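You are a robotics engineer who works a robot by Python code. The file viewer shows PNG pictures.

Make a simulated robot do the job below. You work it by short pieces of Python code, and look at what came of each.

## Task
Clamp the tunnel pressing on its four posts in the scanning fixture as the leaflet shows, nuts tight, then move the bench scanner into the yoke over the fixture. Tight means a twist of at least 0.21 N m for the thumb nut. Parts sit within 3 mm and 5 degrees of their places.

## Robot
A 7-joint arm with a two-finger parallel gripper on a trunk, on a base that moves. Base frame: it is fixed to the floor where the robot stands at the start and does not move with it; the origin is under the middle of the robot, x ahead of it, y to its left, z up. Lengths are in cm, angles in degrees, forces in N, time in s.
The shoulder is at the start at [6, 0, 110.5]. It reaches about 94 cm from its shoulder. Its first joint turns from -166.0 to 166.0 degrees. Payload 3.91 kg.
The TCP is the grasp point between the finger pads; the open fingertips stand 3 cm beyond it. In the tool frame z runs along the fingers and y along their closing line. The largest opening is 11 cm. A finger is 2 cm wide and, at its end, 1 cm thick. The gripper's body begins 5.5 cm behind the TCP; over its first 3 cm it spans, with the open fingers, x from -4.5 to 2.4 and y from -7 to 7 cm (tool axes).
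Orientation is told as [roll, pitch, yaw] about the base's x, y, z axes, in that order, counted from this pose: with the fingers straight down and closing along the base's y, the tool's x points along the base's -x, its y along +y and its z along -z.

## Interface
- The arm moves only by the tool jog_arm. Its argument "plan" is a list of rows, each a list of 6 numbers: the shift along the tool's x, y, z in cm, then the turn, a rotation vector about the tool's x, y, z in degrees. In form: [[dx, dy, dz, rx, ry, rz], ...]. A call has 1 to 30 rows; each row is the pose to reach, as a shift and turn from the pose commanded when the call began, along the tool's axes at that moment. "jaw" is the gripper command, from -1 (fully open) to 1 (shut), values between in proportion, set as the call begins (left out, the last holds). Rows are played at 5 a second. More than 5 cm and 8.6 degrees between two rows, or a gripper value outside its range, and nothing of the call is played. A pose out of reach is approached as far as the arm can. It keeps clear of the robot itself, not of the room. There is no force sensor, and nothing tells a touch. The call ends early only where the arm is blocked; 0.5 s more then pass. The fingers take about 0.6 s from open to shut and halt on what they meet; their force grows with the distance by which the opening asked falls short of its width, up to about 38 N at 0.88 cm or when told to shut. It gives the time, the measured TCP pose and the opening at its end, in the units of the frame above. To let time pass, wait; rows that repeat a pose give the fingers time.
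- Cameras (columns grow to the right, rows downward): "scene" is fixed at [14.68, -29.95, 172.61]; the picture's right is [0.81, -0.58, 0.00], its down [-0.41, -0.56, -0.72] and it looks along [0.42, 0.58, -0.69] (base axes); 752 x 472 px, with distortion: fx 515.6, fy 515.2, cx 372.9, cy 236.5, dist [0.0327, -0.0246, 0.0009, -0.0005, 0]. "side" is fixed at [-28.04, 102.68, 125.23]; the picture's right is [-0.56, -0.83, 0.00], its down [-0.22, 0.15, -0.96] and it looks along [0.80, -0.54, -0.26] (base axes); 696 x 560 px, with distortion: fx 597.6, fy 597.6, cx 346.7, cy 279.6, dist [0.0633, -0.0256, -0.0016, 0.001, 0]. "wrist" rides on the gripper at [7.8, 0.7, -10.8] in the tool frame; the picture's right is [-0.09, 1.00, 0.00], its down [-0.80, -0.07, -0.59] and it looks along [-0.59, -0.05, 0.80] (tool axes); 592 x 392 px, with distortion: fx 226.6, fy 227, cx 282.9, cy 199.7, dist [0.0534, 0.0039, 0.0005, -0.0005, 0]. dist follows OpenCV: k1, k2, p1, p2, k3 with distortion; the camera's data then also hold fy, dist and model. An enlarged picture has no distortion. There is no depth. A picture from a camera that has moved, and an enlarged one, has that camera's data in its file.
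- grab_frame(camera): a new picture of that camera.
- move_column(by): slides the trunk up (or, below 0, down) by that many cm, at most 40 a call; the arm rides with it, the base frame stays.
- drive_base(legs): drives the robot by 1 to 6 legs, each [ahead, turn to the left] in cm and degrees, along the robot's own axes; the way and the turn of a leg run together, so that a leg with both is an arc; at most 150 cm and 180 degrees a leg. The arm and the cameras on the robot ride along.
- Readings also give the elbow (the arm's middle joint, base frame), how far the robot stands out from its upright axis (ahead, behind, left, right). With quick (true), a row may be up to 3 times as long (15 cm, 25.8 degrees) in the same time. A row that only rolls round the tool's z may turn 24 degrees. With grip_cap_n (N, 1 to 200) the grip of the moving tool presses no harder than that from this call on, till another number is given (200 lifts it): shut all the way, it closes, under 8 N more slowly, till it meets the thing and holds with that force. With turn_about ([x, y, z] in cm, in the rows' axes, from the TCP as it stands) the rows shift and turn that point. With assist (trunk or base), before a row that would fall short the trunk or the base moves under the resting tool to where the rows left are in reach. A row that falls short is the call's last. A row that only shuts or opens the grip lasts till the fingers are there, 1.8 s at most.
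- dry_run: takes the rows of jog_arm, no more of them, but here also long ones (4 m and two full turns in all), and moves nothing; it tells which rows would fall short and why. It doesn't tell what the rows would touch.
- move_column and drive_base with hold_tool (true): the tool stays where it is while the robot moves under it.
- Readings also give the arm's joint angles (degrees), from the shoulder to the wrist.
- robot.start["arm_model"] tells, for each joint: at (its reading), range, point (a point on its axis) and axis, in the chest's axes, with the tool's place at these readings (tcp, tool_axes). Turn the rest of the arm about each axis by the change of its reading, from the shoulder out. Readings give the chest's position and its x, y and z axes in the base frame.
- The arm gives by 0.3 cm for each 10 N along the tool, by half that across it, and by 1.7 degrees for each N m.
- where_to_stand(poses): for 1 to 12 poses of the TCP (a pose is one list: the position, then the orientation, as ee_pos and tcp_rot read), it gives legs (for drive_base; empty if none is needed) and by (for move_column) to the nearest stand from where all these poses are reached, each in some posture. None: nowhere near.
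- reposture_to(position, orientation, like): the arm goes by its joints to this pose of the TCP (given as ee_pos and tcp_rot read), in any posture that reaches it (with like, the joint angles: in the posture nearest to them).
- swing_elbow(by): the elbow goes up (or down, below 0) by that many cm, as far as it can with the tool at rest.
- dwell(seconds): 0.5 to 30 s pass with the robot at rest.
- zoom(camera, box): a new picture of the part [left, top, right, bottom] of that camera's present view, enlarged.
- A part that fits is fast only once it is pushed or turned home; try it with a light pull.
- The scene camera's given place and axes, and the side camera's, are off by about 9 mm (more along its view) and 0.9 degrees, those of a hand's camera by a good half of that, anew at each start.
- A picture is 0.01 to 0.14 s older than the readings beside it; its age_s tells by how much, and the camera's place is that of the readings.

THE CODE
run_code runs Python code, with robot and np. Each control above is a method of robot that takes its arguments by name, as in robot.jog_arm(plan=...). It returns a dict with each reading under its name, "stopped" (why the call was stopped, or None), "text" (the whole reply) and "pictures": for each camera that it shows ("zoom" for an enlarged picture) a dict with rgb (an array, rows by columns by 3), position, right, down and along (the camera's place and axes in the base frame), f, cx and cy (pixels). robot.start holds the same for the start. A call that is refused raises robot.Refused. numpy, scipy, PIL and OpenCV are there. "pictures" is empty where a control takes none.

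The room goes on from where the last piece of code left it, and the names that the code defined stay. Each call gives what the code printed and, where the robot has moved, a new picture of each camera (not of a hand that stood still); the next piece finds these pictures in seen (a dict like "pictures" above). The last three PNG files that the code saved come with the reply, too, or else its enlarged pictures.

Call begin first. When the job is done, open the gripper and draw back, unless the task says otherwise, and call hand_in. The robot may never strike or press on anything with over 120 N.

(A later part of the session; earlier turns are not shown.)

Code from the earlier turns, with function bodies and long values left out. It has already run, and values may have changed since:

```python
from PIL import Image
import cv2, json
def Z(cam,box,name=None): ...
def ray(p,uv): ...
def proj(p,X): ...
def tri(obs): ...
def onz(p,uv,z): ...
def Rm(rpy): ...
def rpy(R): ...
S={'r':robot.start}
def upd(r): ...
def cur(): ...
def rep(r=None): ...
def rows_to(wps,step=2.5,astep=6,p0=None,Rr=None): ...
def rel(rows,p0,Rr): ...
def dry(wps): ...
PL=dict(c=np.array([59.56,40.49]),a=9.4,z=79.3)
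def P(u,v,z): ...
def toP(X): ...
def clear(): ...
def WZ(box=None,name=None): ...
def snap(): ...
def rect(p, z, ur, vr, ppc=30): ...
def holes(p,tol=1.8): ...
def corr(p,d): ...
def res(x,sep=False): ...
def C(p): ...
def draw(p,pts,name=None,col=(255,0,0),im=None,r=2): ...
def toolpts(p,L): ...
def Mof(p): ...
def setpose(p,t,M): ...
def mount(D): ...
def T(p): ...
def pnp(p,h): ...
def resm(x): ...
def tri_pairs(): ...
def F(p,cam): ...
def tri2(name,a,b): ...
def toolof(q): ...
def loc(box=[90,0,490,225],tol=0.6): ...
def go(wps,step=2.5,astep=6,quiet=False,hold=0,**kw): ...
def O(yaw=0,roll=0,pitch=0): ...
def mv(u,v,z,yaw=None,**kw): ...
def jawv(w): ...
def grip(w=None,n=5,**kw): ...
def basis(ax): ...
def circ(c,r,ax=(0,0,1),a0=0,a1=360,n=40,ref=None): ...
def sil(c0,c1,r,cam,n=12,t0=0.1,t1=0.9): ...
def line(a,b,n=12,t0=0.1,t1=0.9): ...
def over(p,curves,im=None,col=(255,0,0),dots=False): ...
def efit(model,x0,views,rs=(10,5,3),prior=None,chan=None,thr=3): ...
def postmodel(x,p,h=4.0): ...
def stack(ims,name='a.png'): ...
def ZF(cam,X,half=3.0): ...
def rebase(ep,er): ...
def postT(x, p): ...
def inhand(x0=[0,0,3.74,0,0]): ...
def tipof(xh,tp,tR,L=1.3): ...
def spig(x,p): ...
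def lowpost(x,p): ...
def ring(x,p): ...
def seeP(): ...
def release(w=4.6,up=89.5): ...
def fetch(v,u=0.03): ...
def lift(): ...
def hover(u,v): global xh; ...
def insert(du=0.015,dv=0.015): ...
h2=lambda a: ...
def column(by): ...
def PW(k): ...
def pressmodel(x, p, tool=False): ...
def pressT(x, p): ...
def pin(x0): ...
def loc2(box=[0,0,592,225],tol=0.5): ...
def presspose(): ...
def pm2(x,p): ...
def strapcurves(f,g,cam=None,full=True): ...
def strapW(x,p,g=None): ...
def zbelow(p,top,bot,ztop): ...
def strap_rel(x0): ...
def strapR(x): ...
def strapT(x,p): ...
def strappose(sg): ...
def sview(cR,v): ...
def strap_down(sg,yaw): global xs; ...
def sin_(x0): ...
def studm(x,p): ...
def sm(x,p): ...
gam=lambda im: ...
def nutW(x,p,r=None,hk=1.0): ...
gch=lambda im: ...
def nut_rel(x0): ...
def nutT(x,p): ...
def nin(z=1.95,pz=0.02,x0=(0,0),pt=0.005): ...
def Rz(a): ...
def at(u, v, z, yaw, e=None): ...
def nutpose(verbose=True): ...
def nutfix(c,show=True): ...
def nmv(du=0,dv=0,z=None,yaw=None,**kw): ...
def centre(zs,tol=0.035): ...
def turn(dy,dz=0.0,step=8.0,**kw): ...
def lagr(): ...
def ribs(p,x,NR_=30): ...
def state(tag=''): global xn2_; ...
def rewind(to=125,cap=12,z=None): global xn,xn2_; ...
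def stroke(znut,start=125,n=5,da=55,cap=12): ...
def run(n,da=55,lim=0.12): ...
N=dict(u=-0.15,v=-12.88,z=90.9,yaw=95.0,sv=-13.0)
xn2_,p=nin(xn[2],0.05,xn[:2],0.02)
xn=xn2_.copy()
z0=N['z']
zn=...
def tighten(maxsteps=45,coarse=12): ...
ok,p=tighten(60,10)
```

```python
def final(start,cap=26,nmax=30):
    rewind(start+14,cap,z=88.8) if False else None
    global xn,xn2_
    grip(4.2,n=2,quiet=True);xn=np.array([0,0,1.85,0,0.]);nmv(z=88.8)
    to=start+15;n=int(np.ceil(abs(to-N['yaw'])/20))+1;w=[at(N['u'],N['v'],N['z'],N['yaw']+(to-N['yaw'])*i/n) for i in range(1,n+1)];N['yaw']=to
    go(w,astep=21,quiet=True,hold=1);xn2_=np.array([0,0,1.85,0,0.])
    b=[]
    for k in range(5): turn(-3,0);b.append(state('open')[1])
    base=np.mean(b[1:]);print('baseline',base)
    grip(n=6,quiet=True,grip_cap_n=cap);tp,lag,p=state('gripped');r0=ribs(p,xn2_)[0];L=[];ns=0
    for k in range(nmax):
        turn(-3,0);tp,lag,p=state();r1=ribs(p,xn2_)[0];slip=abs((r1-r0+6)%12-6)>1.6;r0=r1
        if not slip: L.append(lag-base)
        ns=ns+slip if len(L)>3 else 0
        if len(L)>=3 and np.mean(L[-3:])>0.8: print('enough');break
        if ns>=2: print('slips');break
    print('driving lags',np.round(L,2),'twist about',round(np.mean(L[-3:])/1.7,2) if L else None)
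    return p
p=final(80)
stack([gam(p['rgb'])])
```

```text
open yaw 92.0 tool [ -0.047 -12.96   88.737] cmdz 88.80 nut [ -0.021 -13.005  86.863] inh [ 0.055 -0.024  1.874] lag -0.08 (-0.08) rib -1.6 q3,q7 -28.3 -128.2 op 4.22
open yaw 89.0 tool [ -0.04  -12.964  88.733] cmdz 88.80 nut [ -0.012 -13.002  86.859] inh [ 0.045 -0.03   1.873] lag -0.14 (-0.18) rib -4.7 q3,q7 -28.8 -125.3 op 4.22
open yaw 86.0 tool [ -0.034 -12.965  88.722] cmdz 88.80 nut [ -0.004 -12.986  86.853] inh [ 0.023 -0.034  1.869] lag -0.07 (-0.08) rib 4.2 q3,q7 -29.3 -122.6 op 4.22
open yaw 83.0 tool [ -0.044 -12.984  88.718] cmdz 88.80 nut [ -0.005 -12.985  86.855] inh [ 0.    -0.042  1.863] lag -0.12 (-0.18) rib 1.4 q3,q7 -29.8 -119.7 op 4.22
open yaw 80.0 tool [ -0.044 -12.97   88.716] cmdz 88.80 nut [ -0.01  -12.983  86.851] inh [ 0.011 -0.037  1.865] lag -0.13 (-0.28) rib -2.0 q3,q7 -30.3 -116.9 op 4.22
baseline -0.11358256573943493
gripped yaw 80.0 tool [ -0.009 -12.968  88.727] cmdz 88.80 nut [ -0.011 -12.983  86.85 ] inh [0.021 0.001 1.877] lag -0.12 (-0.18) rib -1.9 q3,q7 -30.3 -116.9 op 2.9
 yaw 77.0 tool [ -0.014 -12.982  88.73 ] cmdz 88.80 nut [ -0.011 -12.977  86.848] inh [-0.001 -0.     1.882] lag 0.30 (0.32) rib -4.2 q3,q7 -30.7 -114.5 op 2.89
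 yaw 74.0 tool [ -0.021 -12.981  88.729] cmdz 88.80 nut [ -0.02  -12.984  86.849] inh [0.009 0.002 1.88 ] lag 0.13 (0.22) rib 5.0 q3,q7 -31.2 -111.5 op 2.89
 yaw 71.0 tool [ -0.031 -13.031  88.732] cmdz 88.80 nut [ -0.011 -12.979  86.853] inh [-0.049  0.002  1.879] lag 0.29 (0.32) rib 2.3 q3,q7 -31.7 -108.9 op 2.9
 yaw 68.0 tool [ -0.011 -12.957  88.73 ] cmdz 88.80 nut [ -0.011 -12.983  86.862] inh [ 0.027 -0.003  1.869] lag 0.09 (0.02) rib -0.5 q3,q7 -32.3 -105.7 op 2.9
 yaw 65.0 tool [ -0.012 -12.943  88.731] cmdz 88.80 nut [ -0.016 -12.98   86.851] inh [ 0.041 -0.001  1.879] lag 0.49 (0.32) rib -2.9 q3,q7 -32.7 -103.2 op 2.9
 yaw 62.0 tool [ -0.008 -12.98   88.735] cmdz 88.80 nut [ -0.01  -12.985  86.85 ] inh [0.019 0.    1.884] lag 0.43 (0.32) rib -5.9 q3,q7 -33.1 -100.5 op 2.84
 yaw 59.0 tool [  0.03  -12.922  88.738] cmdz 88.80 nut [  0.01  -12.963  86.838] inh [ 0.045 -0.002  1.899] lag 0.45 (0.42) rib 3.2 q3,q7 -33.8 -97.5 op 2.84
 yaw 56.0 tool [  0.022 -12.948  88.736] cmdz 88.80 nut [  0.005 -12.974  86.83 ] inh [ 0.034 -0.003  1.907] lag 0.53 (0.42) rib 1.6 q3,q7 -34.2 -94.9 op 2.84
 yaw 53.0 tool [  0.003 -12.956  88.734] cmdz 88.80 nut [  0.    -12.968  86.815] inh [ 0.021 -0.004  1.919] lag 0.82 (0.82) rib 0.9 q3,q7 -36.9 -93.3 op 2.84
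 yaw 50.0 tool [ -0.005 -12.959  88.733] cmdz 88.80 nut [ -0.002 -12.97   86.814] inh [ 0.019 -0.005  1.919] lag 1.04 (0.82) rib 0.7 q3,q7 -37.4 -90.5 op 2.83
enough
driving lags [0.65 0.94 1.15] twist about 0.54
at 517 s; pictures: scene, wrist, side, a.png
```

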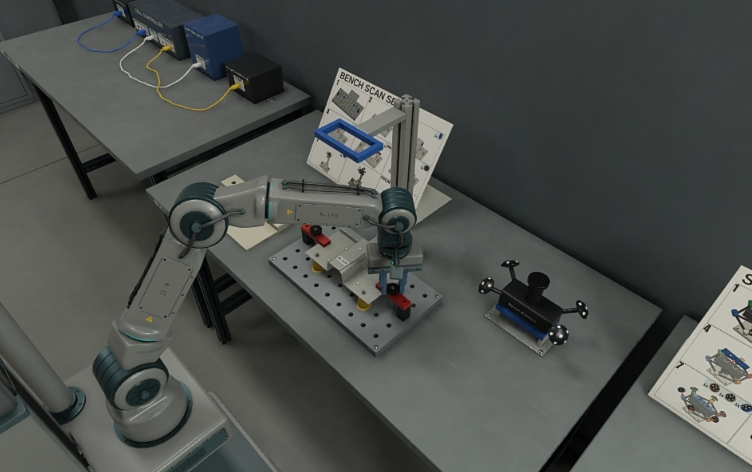

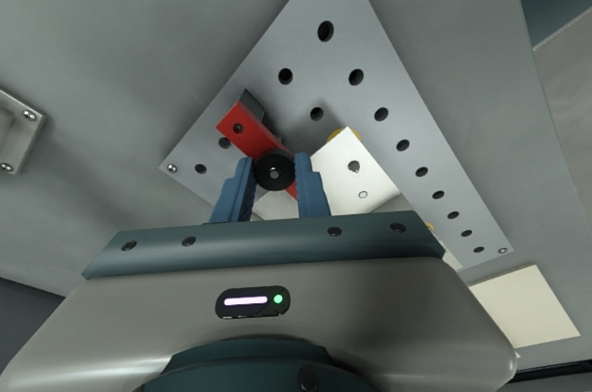

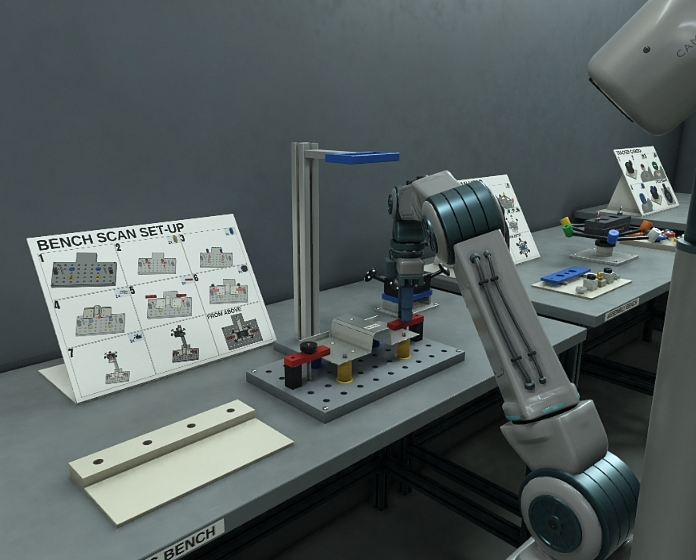

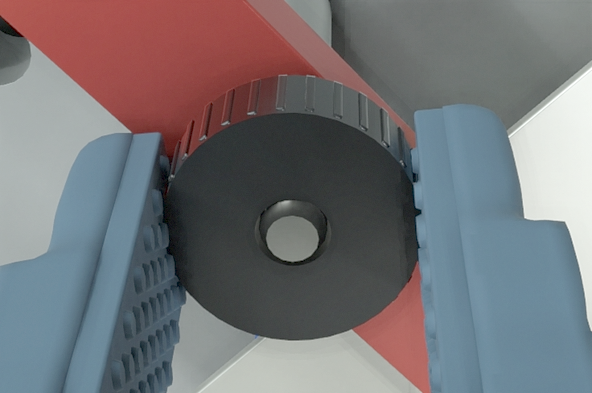

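```python
grip(4.2,n=3,quiet=True);nmv(z=90.9,step=1)
xn=np.array([0,0,1.85,0,0.])
N=dict(u=-0.13,v=13.2,z=90.9,yaw=0.0,sv=13.0)
go([(P(-11,-13,91.3),O(30)),(P(-11,13,91.3),O(0)),at(N['u'],N['v'],90.9,0)],step=2.5,hold=1)
centre([90.6,90.4],tol=0.06)
nmv(z=88.8,step=0.5)
p=final(-15)
stack([gam(p['rgb'])])
```

```text
P [-0.039 13.052 90.88 ] rot [-0.1, -0.1, 9.1] err [ 0.114 -0.131 -0.02 ] [-0.083 -0.115 -0.077] open 4.27 q [-26.9, 19.2, -33.3, 86.5, 10.6, 77.3, -7.5] clr 9.2
9 tool [-0.1   13.07  90.892] cmd [-0.13 13.2  90.9 ] nut top [-0.095 13.068 89.042] tilt [-0.075 -0.157] yaw lag -0.15
9 tool [ 0.008 12.995 90.545] cmd [-0.054 13.146 90.6  ] nut top [ 0.013 12.992 88.695] tilt [-0.095 -0.163] yaw lag -0.15
open yaw -3.0 tool [ 0.063 13.08  88.836] cmdz 88.80 nut [ 0.024 13.015 86.813] inh [ 0.042 -0.064  2.023] lag -0.15 (-0.18) rib 0.5 q3,q7 -33.4 -5.0 op 4.27
open yaw -6.0 tool [ 0.066 13.106 88.825] cmdz 88.80 nut [ 0.025 13.013 86.805] inh [ 0.039 -0.094  2.019] lag -0.07 (-0.08) rib -2.4 q3,q7 -33.8 -2.2 op 4.27
open yaw -9.0 tool [ 0.079 13.136 88.816] cmdz 88.80 nut [ 0.028 13.008 86.807] inh [ 0.038 -0.132  2.01 ] lag -0.10 (0.02) rib -5.4 q3,q7 -34.3 0.7 op 4.27
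open yaw -12.0 tool [ 0.061 13.112 88.784] cmdz 88.80 nut [ 0.034 13.006 86.807] inh [ 0.008 -0.107  1.978] lag -0.17 (-0.18) rib 3.5 q3,q7 -34.8 3.5 op 4.27
open yaw -15.0 tool [ 0.057 13.093 88.787] cmdz 88.80 nut [ 0.023 13.01  86.817] inh [ 0.019 -0.086  1.97 ] lag -0.07 (-0.08) rib 0.3 q3,q7 -35.3 6.3 op 4.27
baseline -0.10230387750382874
gripped yaw -15.0 tool [ 0.042 13.005 88.782] cmdz 88.80 nut [ 0.018 13.009 86.828] inh [ 0.027 -0.003  1.954] lag -0.37 (-0.28) rib -0.1 q3,q7 -35.3 6.4 op 2.84
 yaw -18.0 tool [ 0.055 13.003 88.773] cmdz 88.80 nut [ 0.024 13.012 86.825] inh [0.034 0.001 1.948] lag 0.51 (0.52) rib -1.9 q3,q7 -35.6 8.4 op 2.84
 yaw -21.0 tool [ 0.059 13.002 88.779] cmdz 88.80 nut [ 0.022 13.013 86.831] inh [ 0.04  -0.001  1.947] lag 0.18 (0.32) rib -3.9 q3,q7 -36.1 11.5 op 2.83
 yaw -24.0 tool [ 0.073 12.997 88.784] cmdz 88.80 nut [ 0.025 13.011 86.835] inh [ 0.05  -0.004  1.949] lag 0.69 (0.62) rib -4.3 q3,q7 -36.5 14.0 op 2.83
 yaw -27.0 tool [ 0.069 12.994 88.78 ] cmdz 88.80 nut [ 0.021 13.01  86.83 ] inh [ 0.053 -0.004  1.95 ] lag 0.56 (0.62) rib -4.7 q3,q7 -37.0 16.9 op 2.83
 yaw -30.0 tool [ 0.066 12.996 88.775] cmdz 88.80 nut [ 0.029 13.01  86.819] inh [ 0.044 -0.001  1.956] lag 0.69 (0.62) rib -5.1 q3,q7 -37.5 19.8 op 2.83
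 yaw -33.0 tool [ 0.063 12.997 88.78 ] cmdz 88.80 nut [ 0.027 13.01  86.826] inh [ 0.043 -0.002  1.955] lag 0.65 (0.62) rib -5.2 q3,q7 -38.0 22.7 op 2.83
 yaw -36.0 tool [ 0.061 12.988 88.772] cmdz 88.80 nut [ 0.03  13.006 86.811] inh [ 0.046 -0.003  1.961] lag 0.65 (0.62) rib -5.5 q3,q7 -38.5 25.5 op 2.85
 yaw -39.0 tool [ 0.072 12.98  88.778] cmdz 88.80 nut [ 0.029 13.012 86.828] inh [0.054 0.001 1.949] lag 0.56 (0.62) rib 6.0 q3,q7 -39.0 28.2 op 2.85
 yaw -42.0 tool [ 0.05  12.983 88.78 ] cmdz 88.80 nut [ 0.012 13.014 86.836] inh [0.055 0.    1.944] lag 0.89 (0.92) rib 5.9 q3,q7 -41.3 30.2 op 2.85
 yaw -45.0 tool [ 0.053 12.988 88.785] cmdz 88.80 nut [ 0.016 13.015 86.84 ] inh [ 0.054 -0.001  1.945] lag 0.93 (0.92) rib 5.8 q3,q7 -41.8 33.1 op 2.85
enough
driving lags [0.8  0.66 0.79 0.75 0.75 0.66 0.99 1.03] twist about 0.53
at 537 s; pictures: scene, wrist, side, a.png
```

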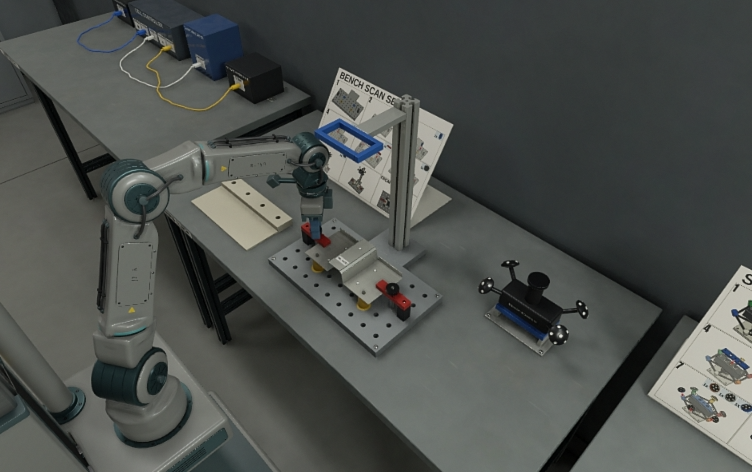

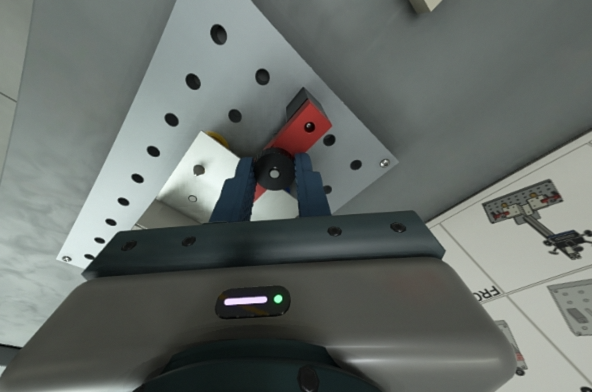

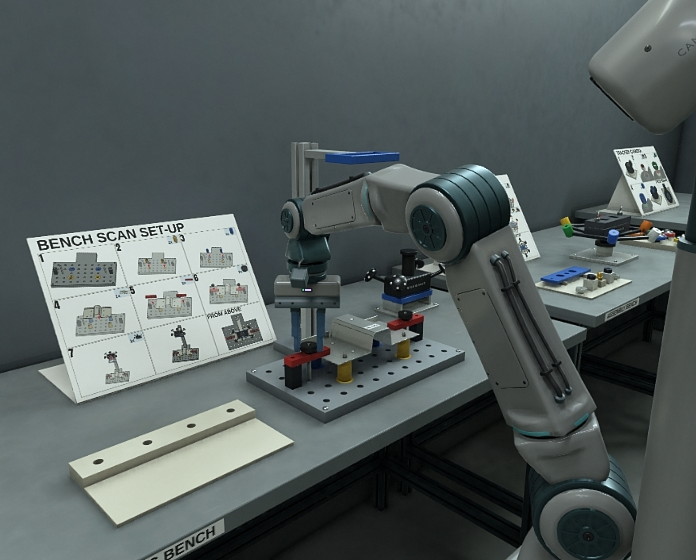

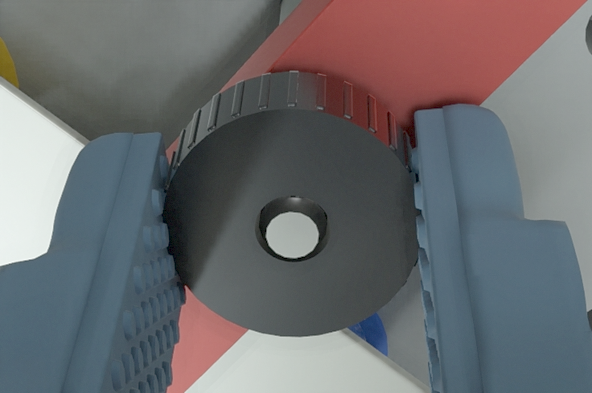

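```python
grip(4.2,n=3,quiet=True);nmv(z=90.9,step=1)
go([(P(-12,16,91.5),O(0)),(P(-18,16,96),O(0))],step=2.5)
KS=ZF('side',P(19,-36,86),10);KC=ZF('scene',P(19,-36,86),11)
up2=lambda im:cv2.resize(im,None,fx=2,fy=2,interpolation=cv2.INTER_CUBIC)
Image.fromarray(up2(gam(KS['rgb']))).save('a.png');Image.fromarray(up2(gam(KC['rgb']))).save('b.png')
stack([Z('side',[168,320,198,345])['rgb'],Z('side',[98,345,128,370])['rgb']],'c.png')
```

```text
P [-17.833  15.897  96.15 ] rot [0.2, -0.2, 8.9] err [ 0.181 -0.076  0.15 ] [ 0.229 -0.166 -0.277] open 4.25 q [-41.5, -12.2, -28.4, 109.9, -5.8, 80.6, 14.6] clr 17.6
at 542 s; pictures: scene, wrist, side, a.png, b.png, c.png
```

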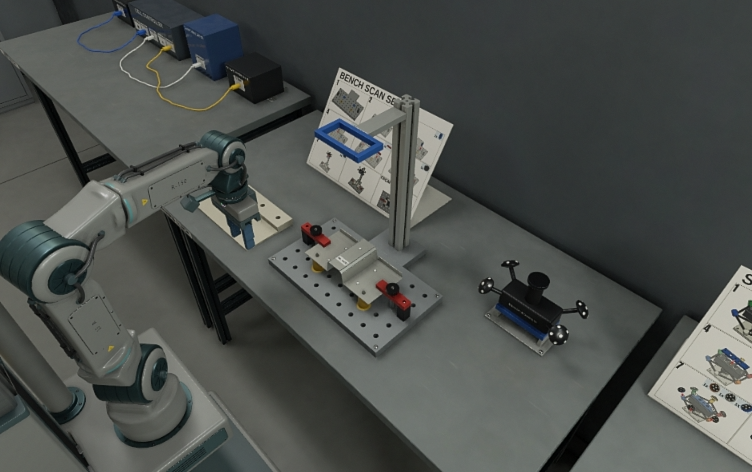

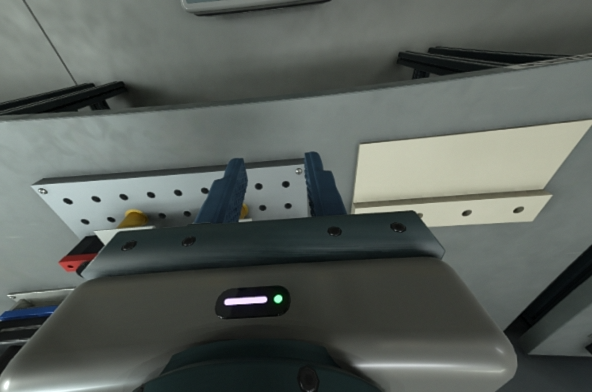

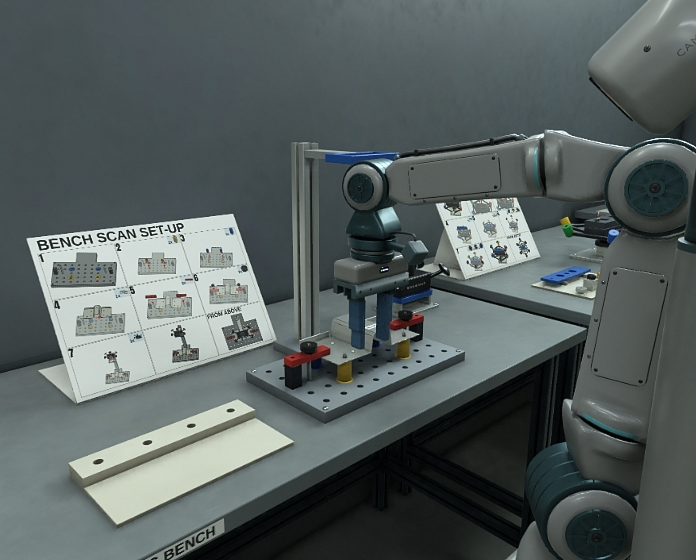

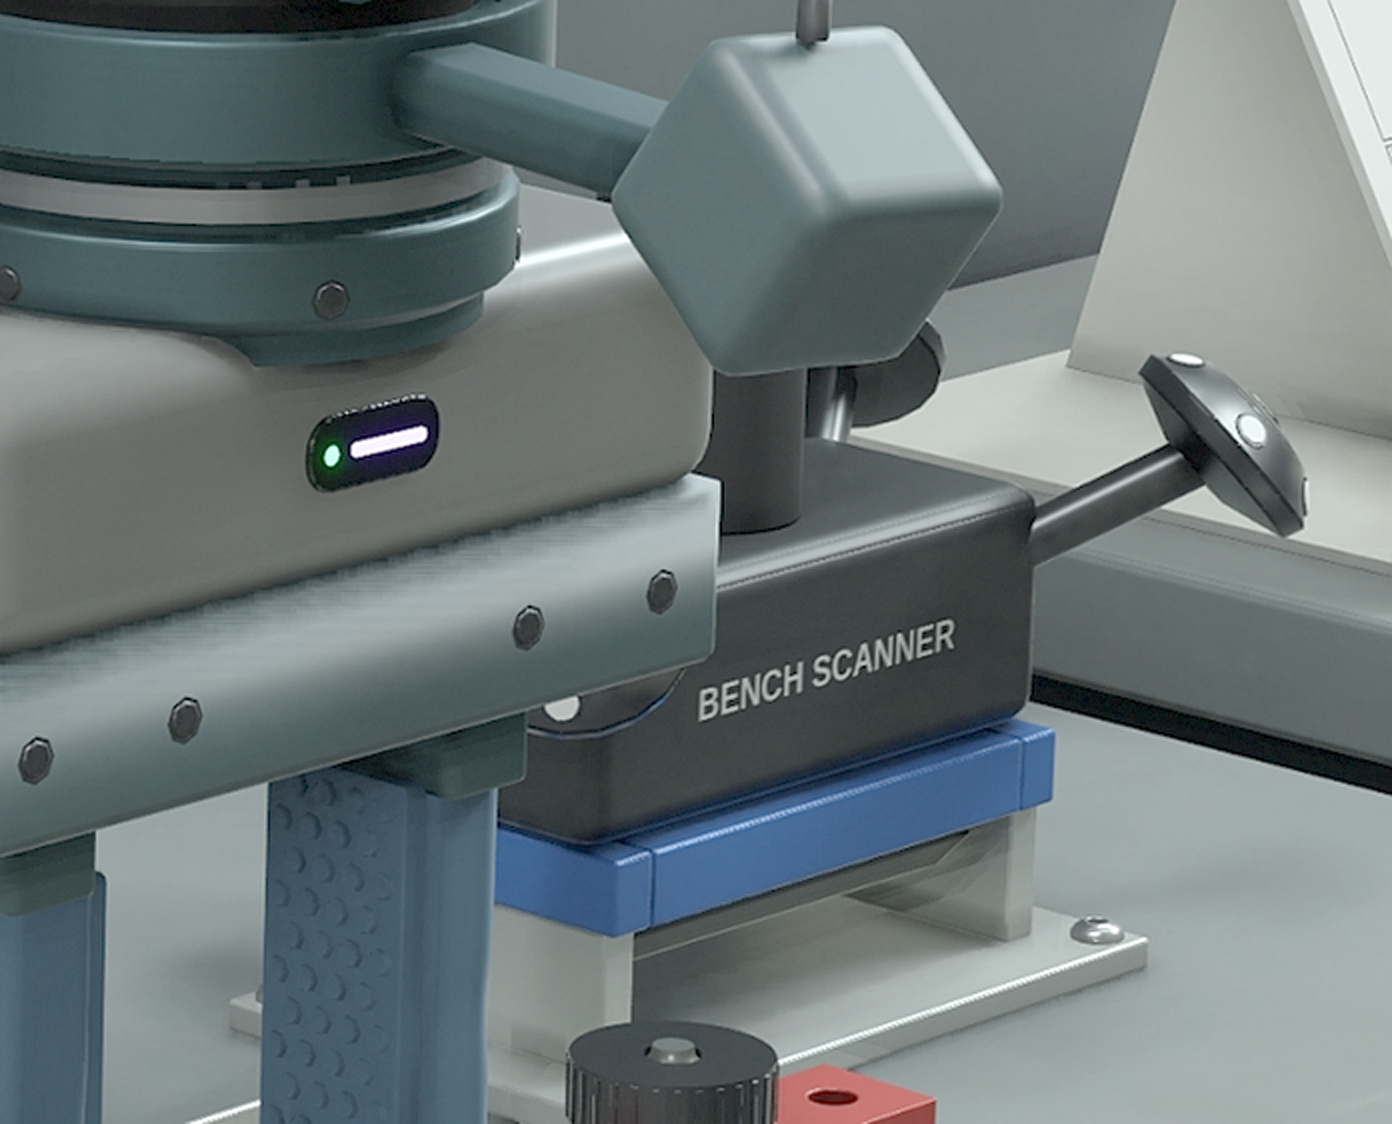

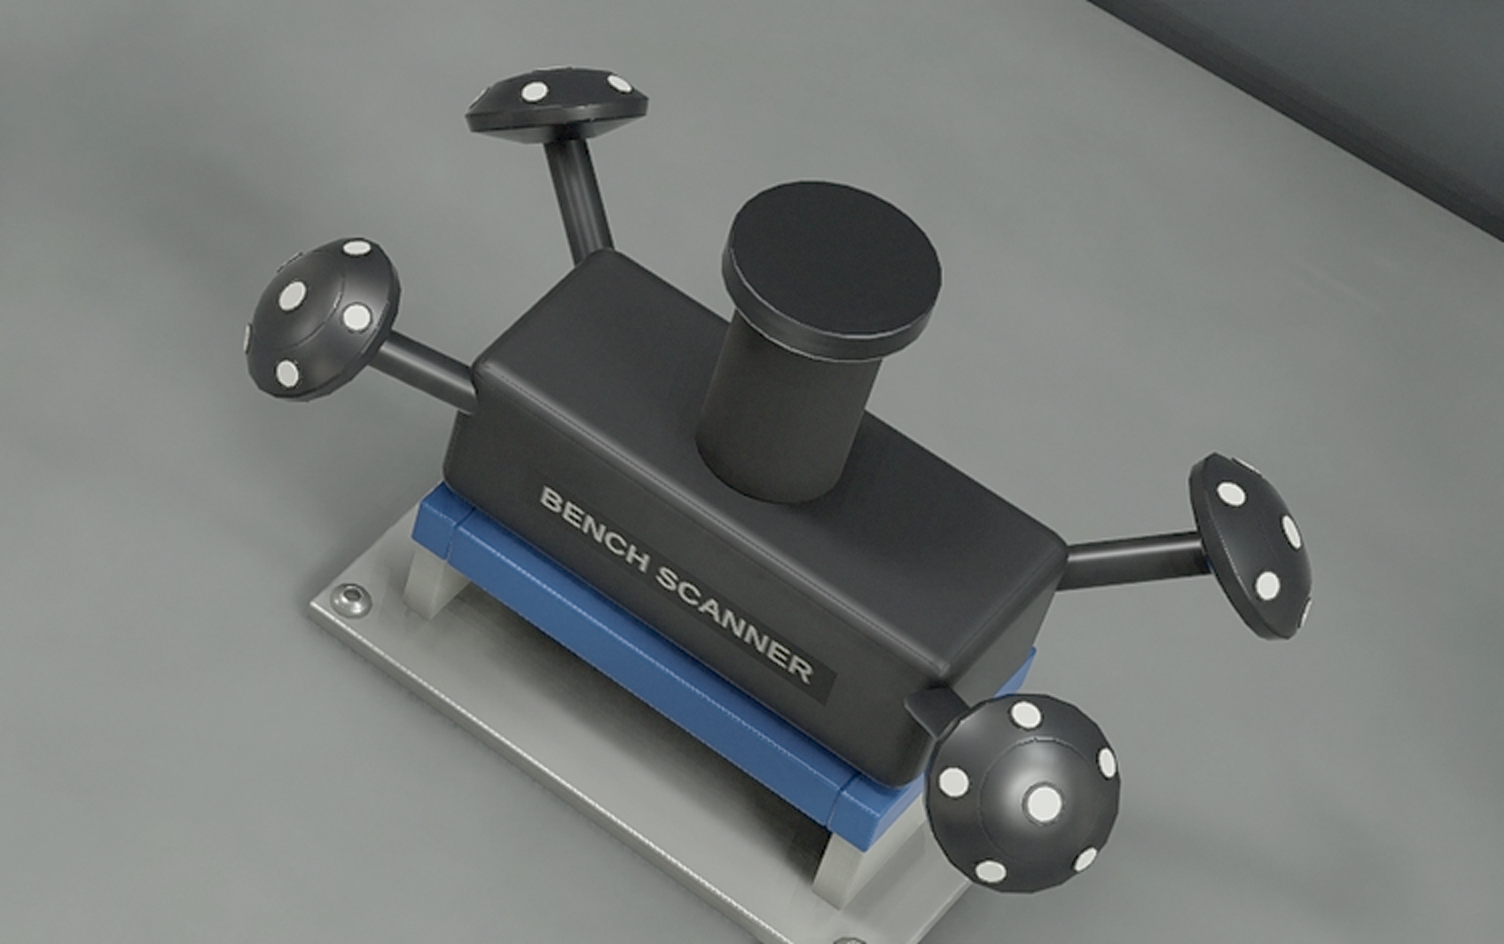

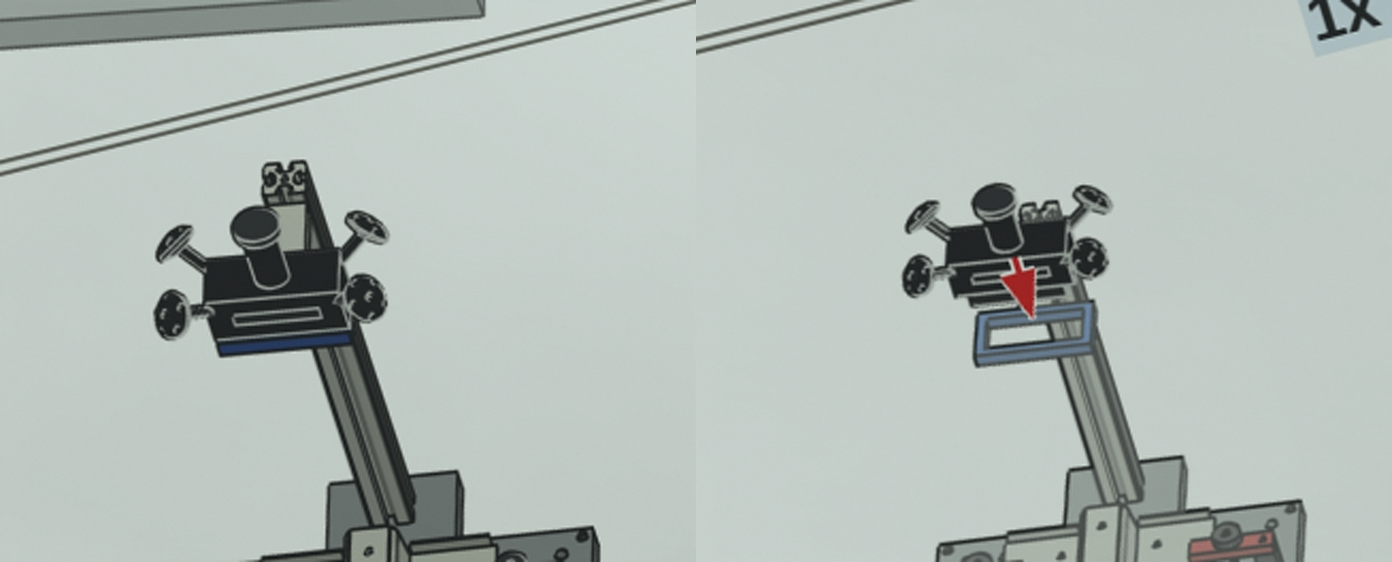

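```python
go([(P(-22,8,99),O(0))],step=2.5)
column(30)
r=upd(robot.drive_base(legs=[[0,90],[-30,0],[0,-90],[6,0]]));print(r['text'])
S['cmd']=cur()
KS=ZF('side',P(19,-36,86),10)
Image.fromarray(up2(gam(KS['rgb']))).save('a.png')
```

```text
P [-21.985   7.815  99.02 ] rot [0.4, -0.2, 8.8] err [ 0.044 -0.18   0.02 ] [ 0.426 -0.135 -0.376] open 4.25 q [-39.6, -21.5, -33.2, 110.2, -11.4, 87.8, 8.6] clr 18.8
None [36.14, 43.19, 128.89] [0.2, 0.0, 8.8] [2.25, 41.74, 110.24]
clock: 557.6
ee_pos: [46.75, 14.98, 128.92]
tcp_rot: [0.1, 0.0, 9.5]
opening: 4.25
joint angles: [-40.3, -21.5, -33.5, 109.7, -11.6, 88.4, 8.9]
elbow: [13.01, 4.65, 146.8]
trunk travel left (down, up): [-54.7, 6.3]
robot x, y, heading: [12.52, 13.45, 9.6]
stands out: [38.3, 25.5, 26.6, 25.8]
chest position: [12.74, 13.29, 110.18]
chest axes: [[0.9865, 0.1639, -0.0004], [-0.1639, 0.9865, 0.0], [0.0004, 0.0001, 1.0]]
at 558 s; pictures: scene, wrist, side, a.png
```

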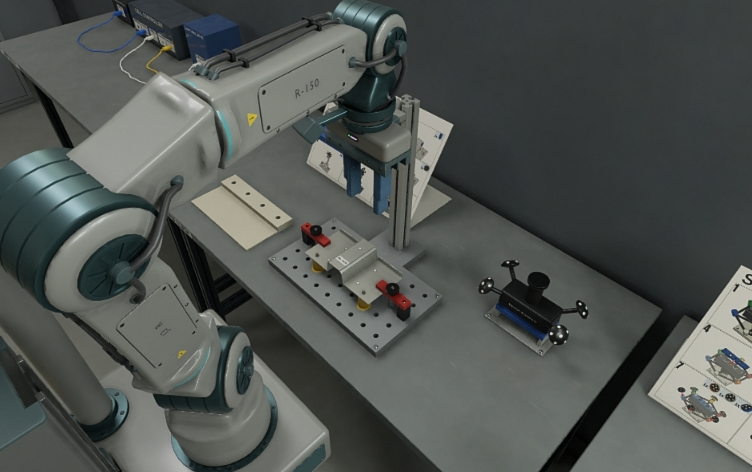

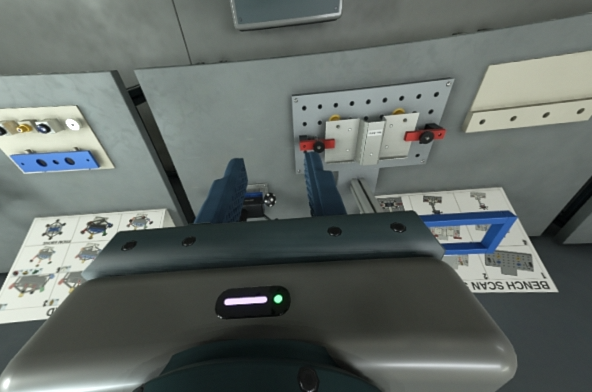

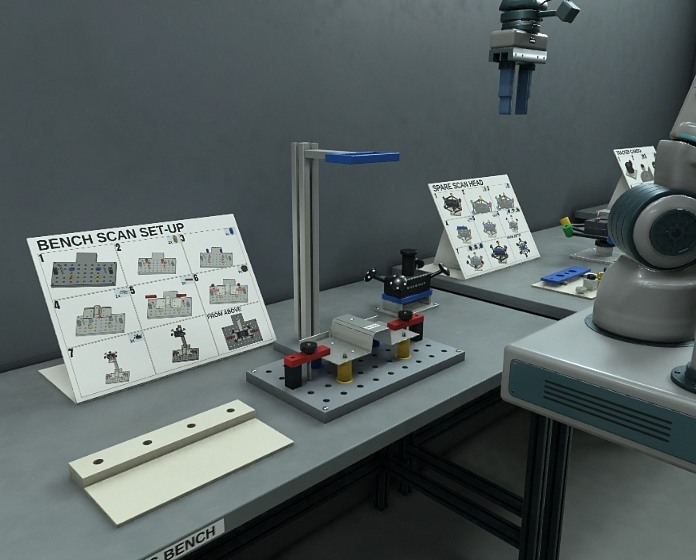

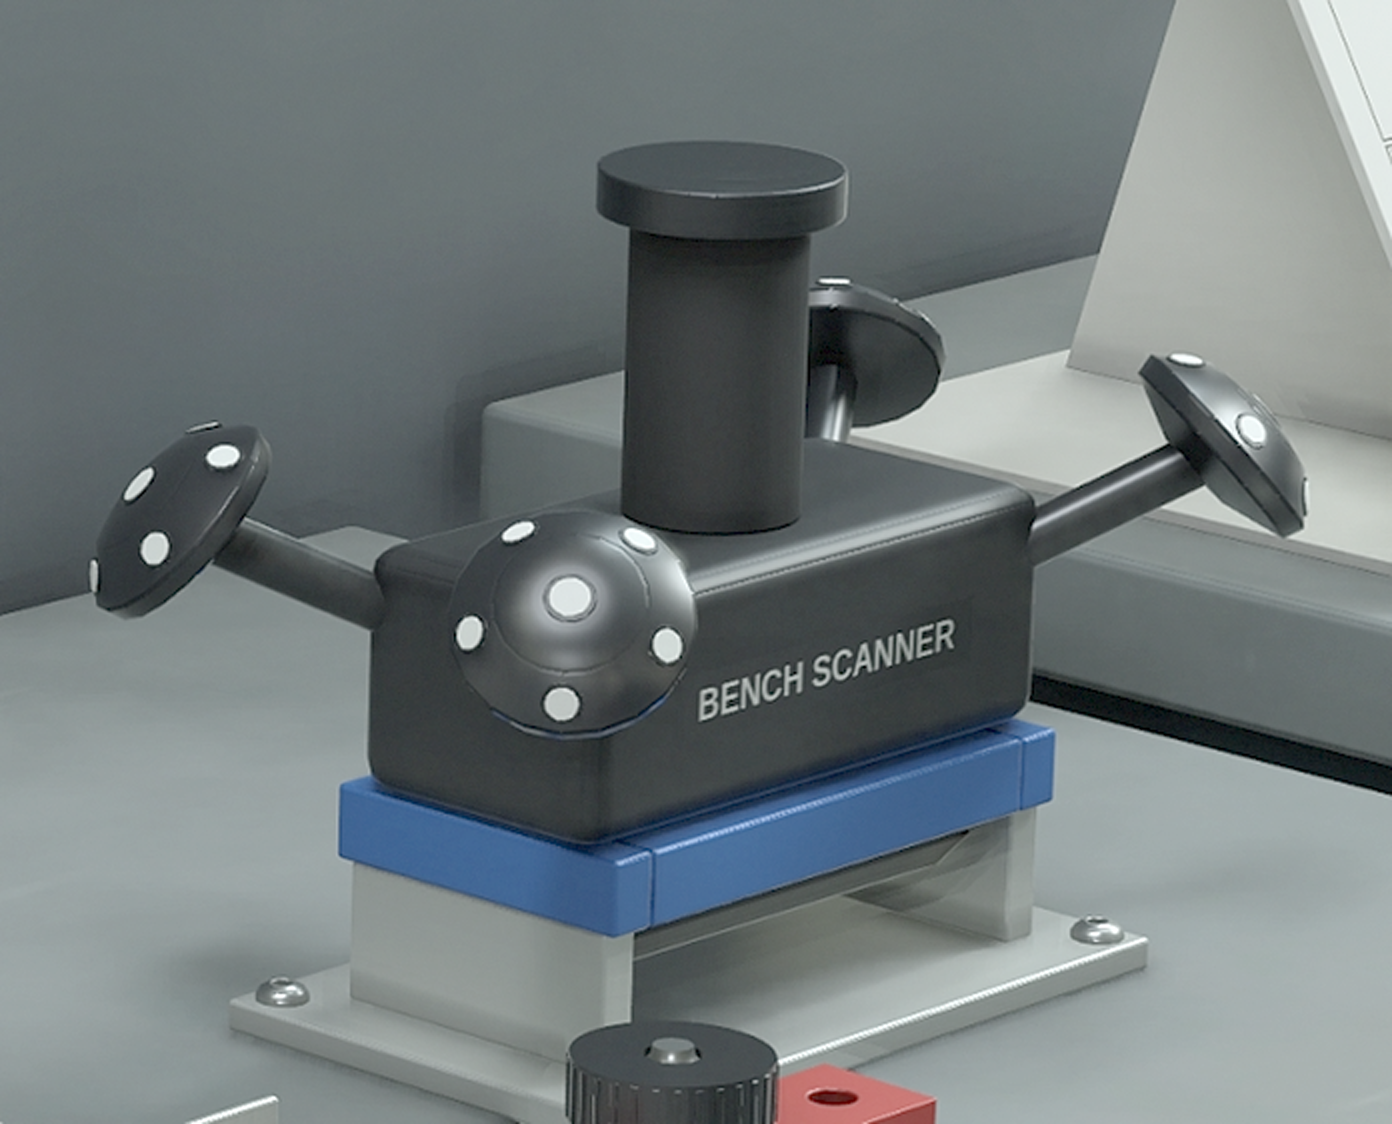

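```python
K={}
for k,(a,b) in {'frFLt':((422,502),(616,864)),'frFLb':((413,538),(616,935)),'frFRt':((877,820),(1055,729)),'frFRb':((867,851),(1053,800)),'knob':((835,258),(722,167)),
  'mFLc':((292,295),(571,597)),'bodyFRt':((944,672),(1030,497)),'bodyBLt':((603,251),(381,557))}.items():
    X,e=tri([(KC,h2(a)),(KS,h2(b))]);K[k]=toP(X);print(k,K[k],round(e,3))
print('frame BL',toP(onz(KS,h2((340,786)),K['frFLt'][2])))
d=K['frFLt']-K['frFRt'];print('yaw',np.degrees(np.arctan2(d[1],d[0]))-90)
def boxm(x,p):
    u,v,yaw,hw,hl,zt=x[:6];R=Rz(yaw+PL['a']);c=P(u,v,0);f=lambda a:c+np.array(a,float)@R.T;cam=p['position'];zk=x[6];rk=x[7]
    cs=[circ(P(u,v,zk),rk,a0=100,a1=260,n=24,ref=cam)]+sil(P(u,v,zk-0.7),P(u,v,zk),rk,cam,n=6)
    if abs(cam[1]-102)<3: cs+=sil(P(u,v,91),P(u,v,92.2),x[8],cam,n=8)
    return cs
xk,e,n=efit(boxm,[*K['knob'][:2],0,2.8,5.6,87.7,K['knob'][2],2.0,1.45],[KS,KC],rs=(8,4,2),prior=[1,1,1,1,1,1,1,1,1]);print(xk,e,n)
print('stem foot z',zbelow(KS,h2((722,196)),h2((712,533)),xk[6]))
```

```text
frFLt [ 15.78  -30.011  82.464] 0.025
frFLb [ 15.759 -30.043  81.182] 0.026
frFRt [ 15.736 -42.052  82.47 ] 0.015
frFRb [ 15.808 -42.092  81.152] 0.058
knob [ 19.    -36.012  93.3  ] 0.028
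mFLc [ 13.991 -26.554  88.252] 0.038
bodyFRt [ 16.572 -41.962  86.752] 0.092
bodyBLt [ 21.432 -30.074  86.766] 0.007
frame BL [ 22.123 -29.894  82.464]
yaw -0.21230882983010702
[ 18.984 -36.006  -0.      2.8     5.6    87.7    93.28    2.196   1.586] 0.3152752305832493 96
stem foot z 87.23293044585708
at 558 s; pictures: none, as the robot has not moved
```

```python
print(dry([(P(5,-35,112),O(45)),(P(19,-36,102),O(90)),(P(19,-36,88.2),O(90))]))
go([(P(3,-35,115),O(50)),(P(19,-36,102),O(90)),(P(19,-36,98),O(90))],step=2.5,jaw=jawv(8),hold=1)
def scanpts(c,R=np.eye(3)):
    # c: plate-frame centre of the body's underside
    Rw=Rz(PL['a'])@R;f=lambda a:P(*c)+np.array(a,float)@Rw.T
    return f
def knobm(x,p): 
    return [circ(P(x[0],x[1],x[2]),2.196,a0=-80,a1=80,n=30,ref=p['position'])]
pw=C(WZ([170,40,400,220]));f=scanpts([19,-36,82.47])
im=over(dict(pw,rgb=gam(pw['rgb'])),[circ(P(18.99,-36,93.28),2.196)]+[f(line([s*2.6,-6.1,4.3],[s*2.6,6.1,4.3],n=20)) for s in(1,-1)]+[f(line([-3.2,-6,0],[3.2,-6,0]))]+[f(line([s*3.2,-6,0],[s*3.2,6,0],n=20)) for s in(1,-1)],dots=True)
print(toP(toolof(pw)[0]),rpy(toolof(pw)[1]))
stack([up2(im)])
```

```text
every row is in reach
P [ 18.779 -35.997  98.03 ] rot [-0.2, -0.3, 99.0] err [-0.218 -0.032  0.03 ] [ 0.328 -0.15  -0.178] open 8.05 q [0.5, 55.8, -32.5, 64.3, 28.9, 67.5, -121.7] clr 18.5
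[ 19.01  -36.123  98.044] [-0.096 -0.153 98.914]
at 563 s; pictures: scene, wrist, side, a.png
```

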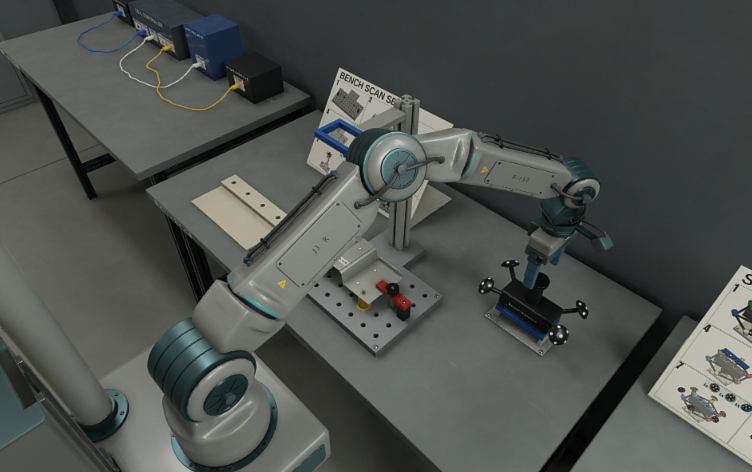

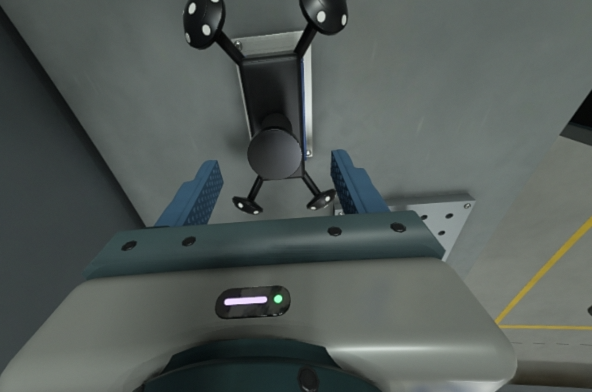

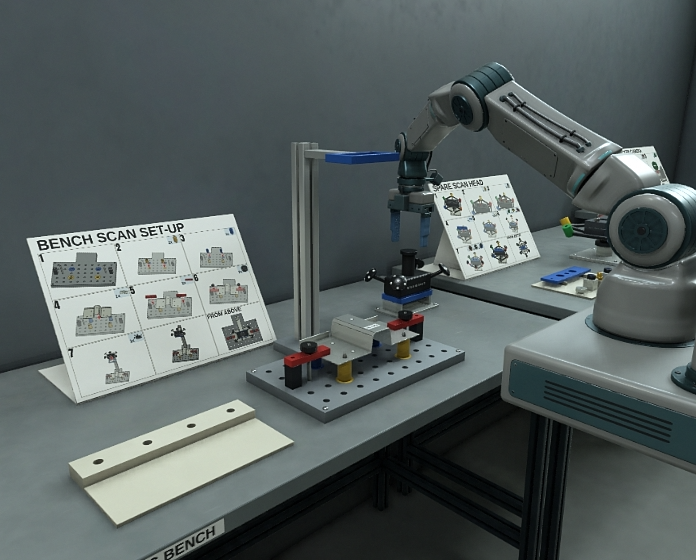

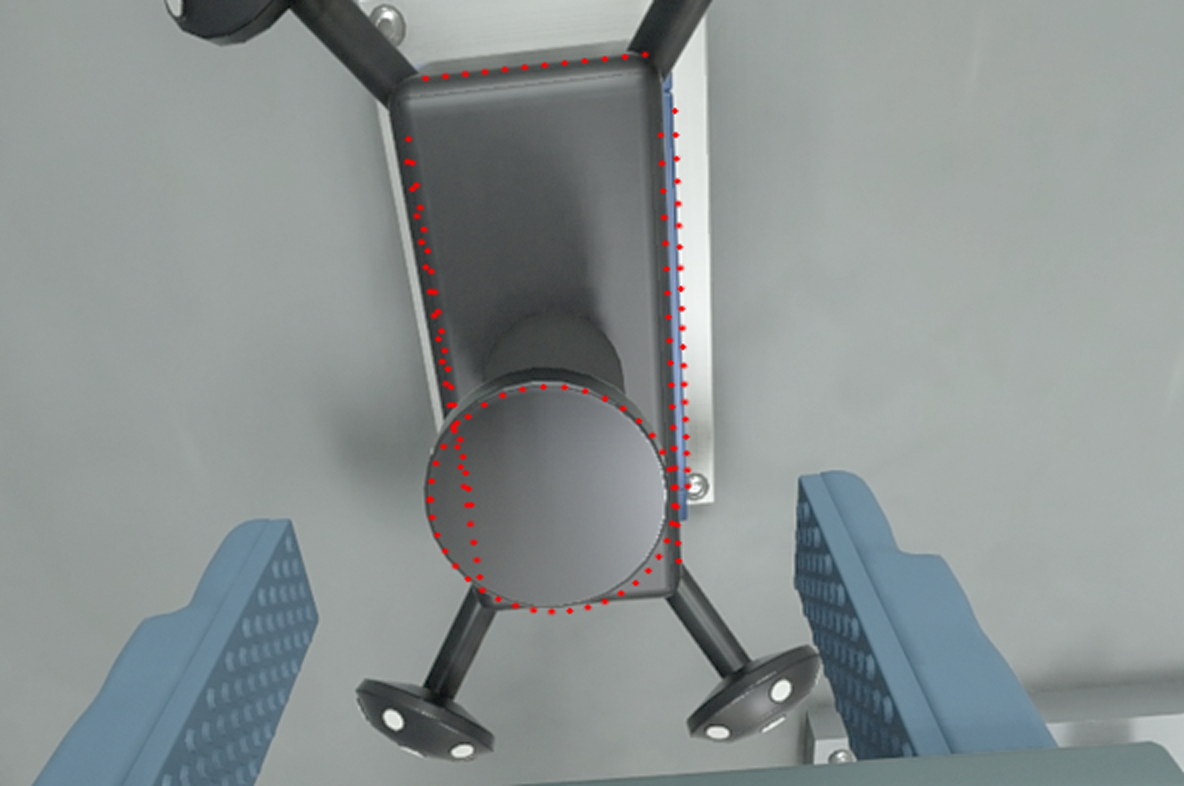

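```python
rebase(np.zeros(3),np.array([0.22,-0.12,-0.2]))
mv(19.08,-35.98,93,90,step=1.5);mv(19.08,-35.98,89.3,90,step=0.8)
pw=C(WZ([170,20,400,220]));print(toP(toolof(pw)[0]),rpy(toolof(pw)[1]))
def bodym(x,p):
    f=scanpts([x[0],x[1],82.47],Rz(x[2]));return [f(line([s*x[3],-5.5,4.15],[s*x[3],-2.0,4.15],n=14)) for s in(1,-1)]
x,e,n=efit(bodym,[19,-36,0,2.75],[pw],rs=(8,4,2),prior=[1,0.001,1,1]);print(x,e,n)
stack([over(dict(pw,rgb=gam(pw['rgb'])),bodym(x,pw),dots=True),gam(ZF('side',P(19,-36,90),7)['rgb'])])
```

```text
P [ 18.946 -36.034  92.99 ] rot [0.1, 0.3, 99.5] err [-0.124 -0.075 -0.01 ] [-0.312  0.05   0.323] open 8.05 q [0.4, 60.0, -32.1, 65.0, 30.8, 63.1, -123.0] clr 17.0
P [ 18.91  -36.069  89.34 ] rot [0.2, 0.3, 99.5] err [-0.154 -0.115  0.04 ] [-0.328  0.149  0.322] open 8.05 q [1.1, 62.8, -30.6, 65.4, 31.2, 59.8, -123.3] clr 16.4
[ 19.129 -36.088  89.378] [ 0.307  0.229 99.395]
[ 19.016 -36.      0.226   2.745] 0.23324896512220483 32
at 565 s; pictures: scene, wrist, side, a.png
```

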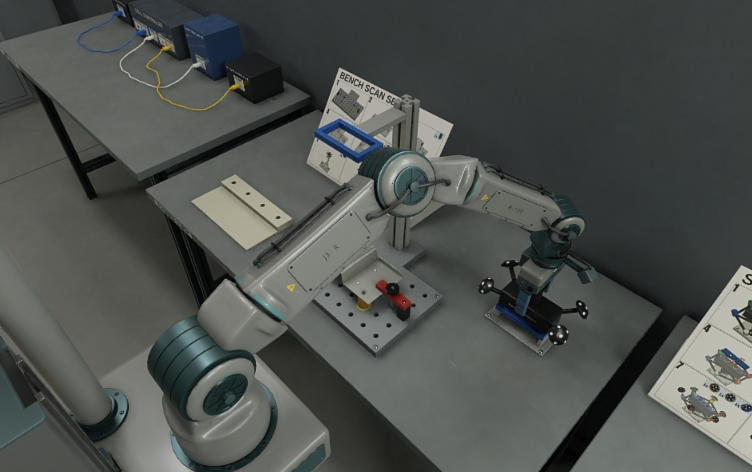

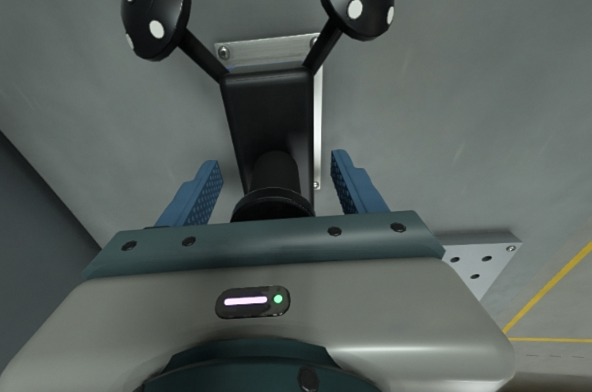

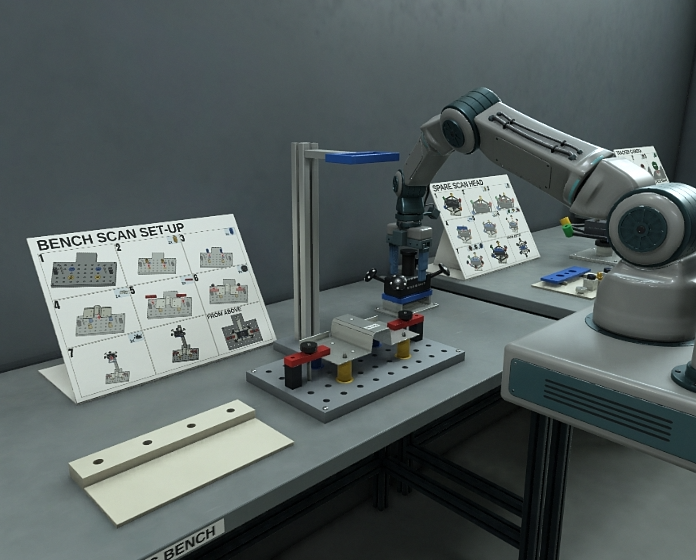

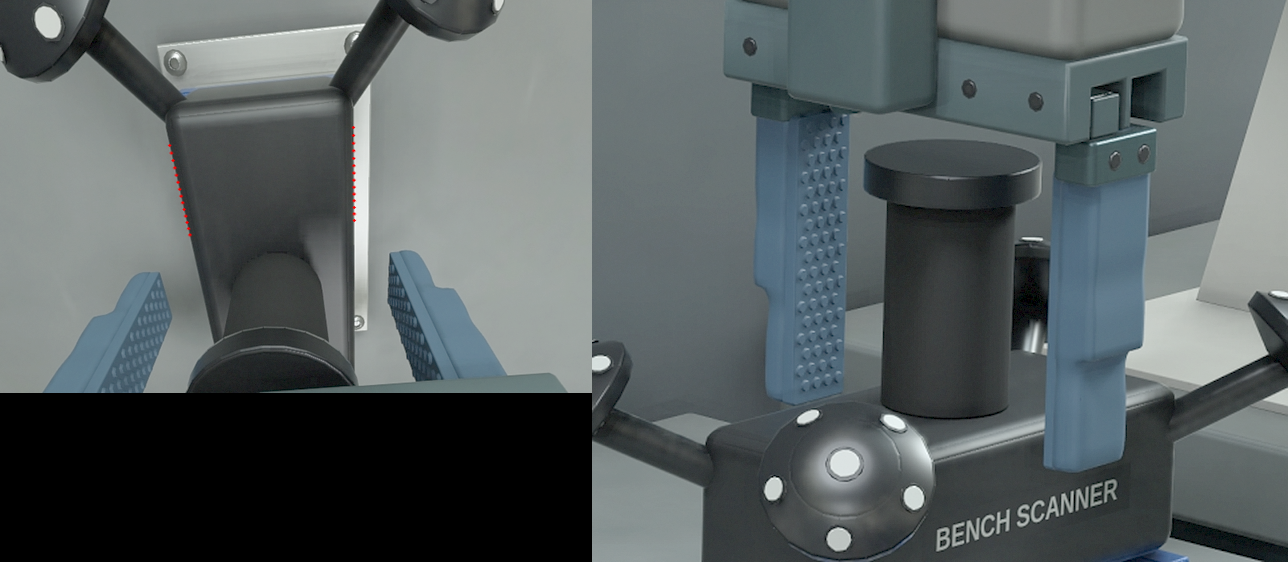

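```python
rebase(np.zeros(3),np.array([-0.25,0.15,0.15]))
mv(18.98,-35.95,88.25,90,step=0.35)
pw=C(WZ([170,20,400,220]));x,e,n=efit(bodym,[19,-36,0,2.75],[pw],rs=(8,4,2),prior=[1,0.001,1,1]);print('body',x,'tool',toP(toolof(pw)[0]),rpy(toolof(pw)[1]))
grip(n=7,grip_cap_n=200)
G0=WZ([170,20,400,220]);GP=toP(cur()[0]);GC=toP(S['cmd'][0])
mv(18.98,-35.95,89.4,step=0.3)
G1=WZ([170,20,400,220])
stack([gam(G0['rgb']),gam(G1['rgb']),gam(ZF('side',P(19,-36,87),8)['rgb'])])
```

```text
P [ 18.965 -36.037  88.32 ] rot [-0.1, -0.2, 99.4] err [-0.001 -0.088  0.07 ] [ 0.214 -0.066  0.223] open 8.05 q [1.4, 63.3, -29.8, 65.9, 31.7, 58.4, -123.8] clr 16.2
body [ 19.106 -36.     -0.067   2.751] tool [ 19.133 -36.019  88.359] [-0.133 -0.181 99.362]
P [ 18.954 -36.045  88.32 ] rot [0.0, -0.2, 99.4] err [-0.011 -0.098  0.07 ] [0.197 0.032 0.223] open 5.57 q [1.4, 63.3, -29.9, 65.9, 31.6, 58.5, -123.7] clr 16.2
P [ 18.867 -36.082  89.59 ] rot [-0.1, -0.2, 99.4] err [-0.091 -0.148  0.19 ] [ 0.214 -0.066  0.223] open 5.57 q [1.4, 62.2, -30.0, 66.0, 31.1, 59.3, -123.5] clr 16.4
at 570 s; pictures: scene, wrist, side, a.png
```

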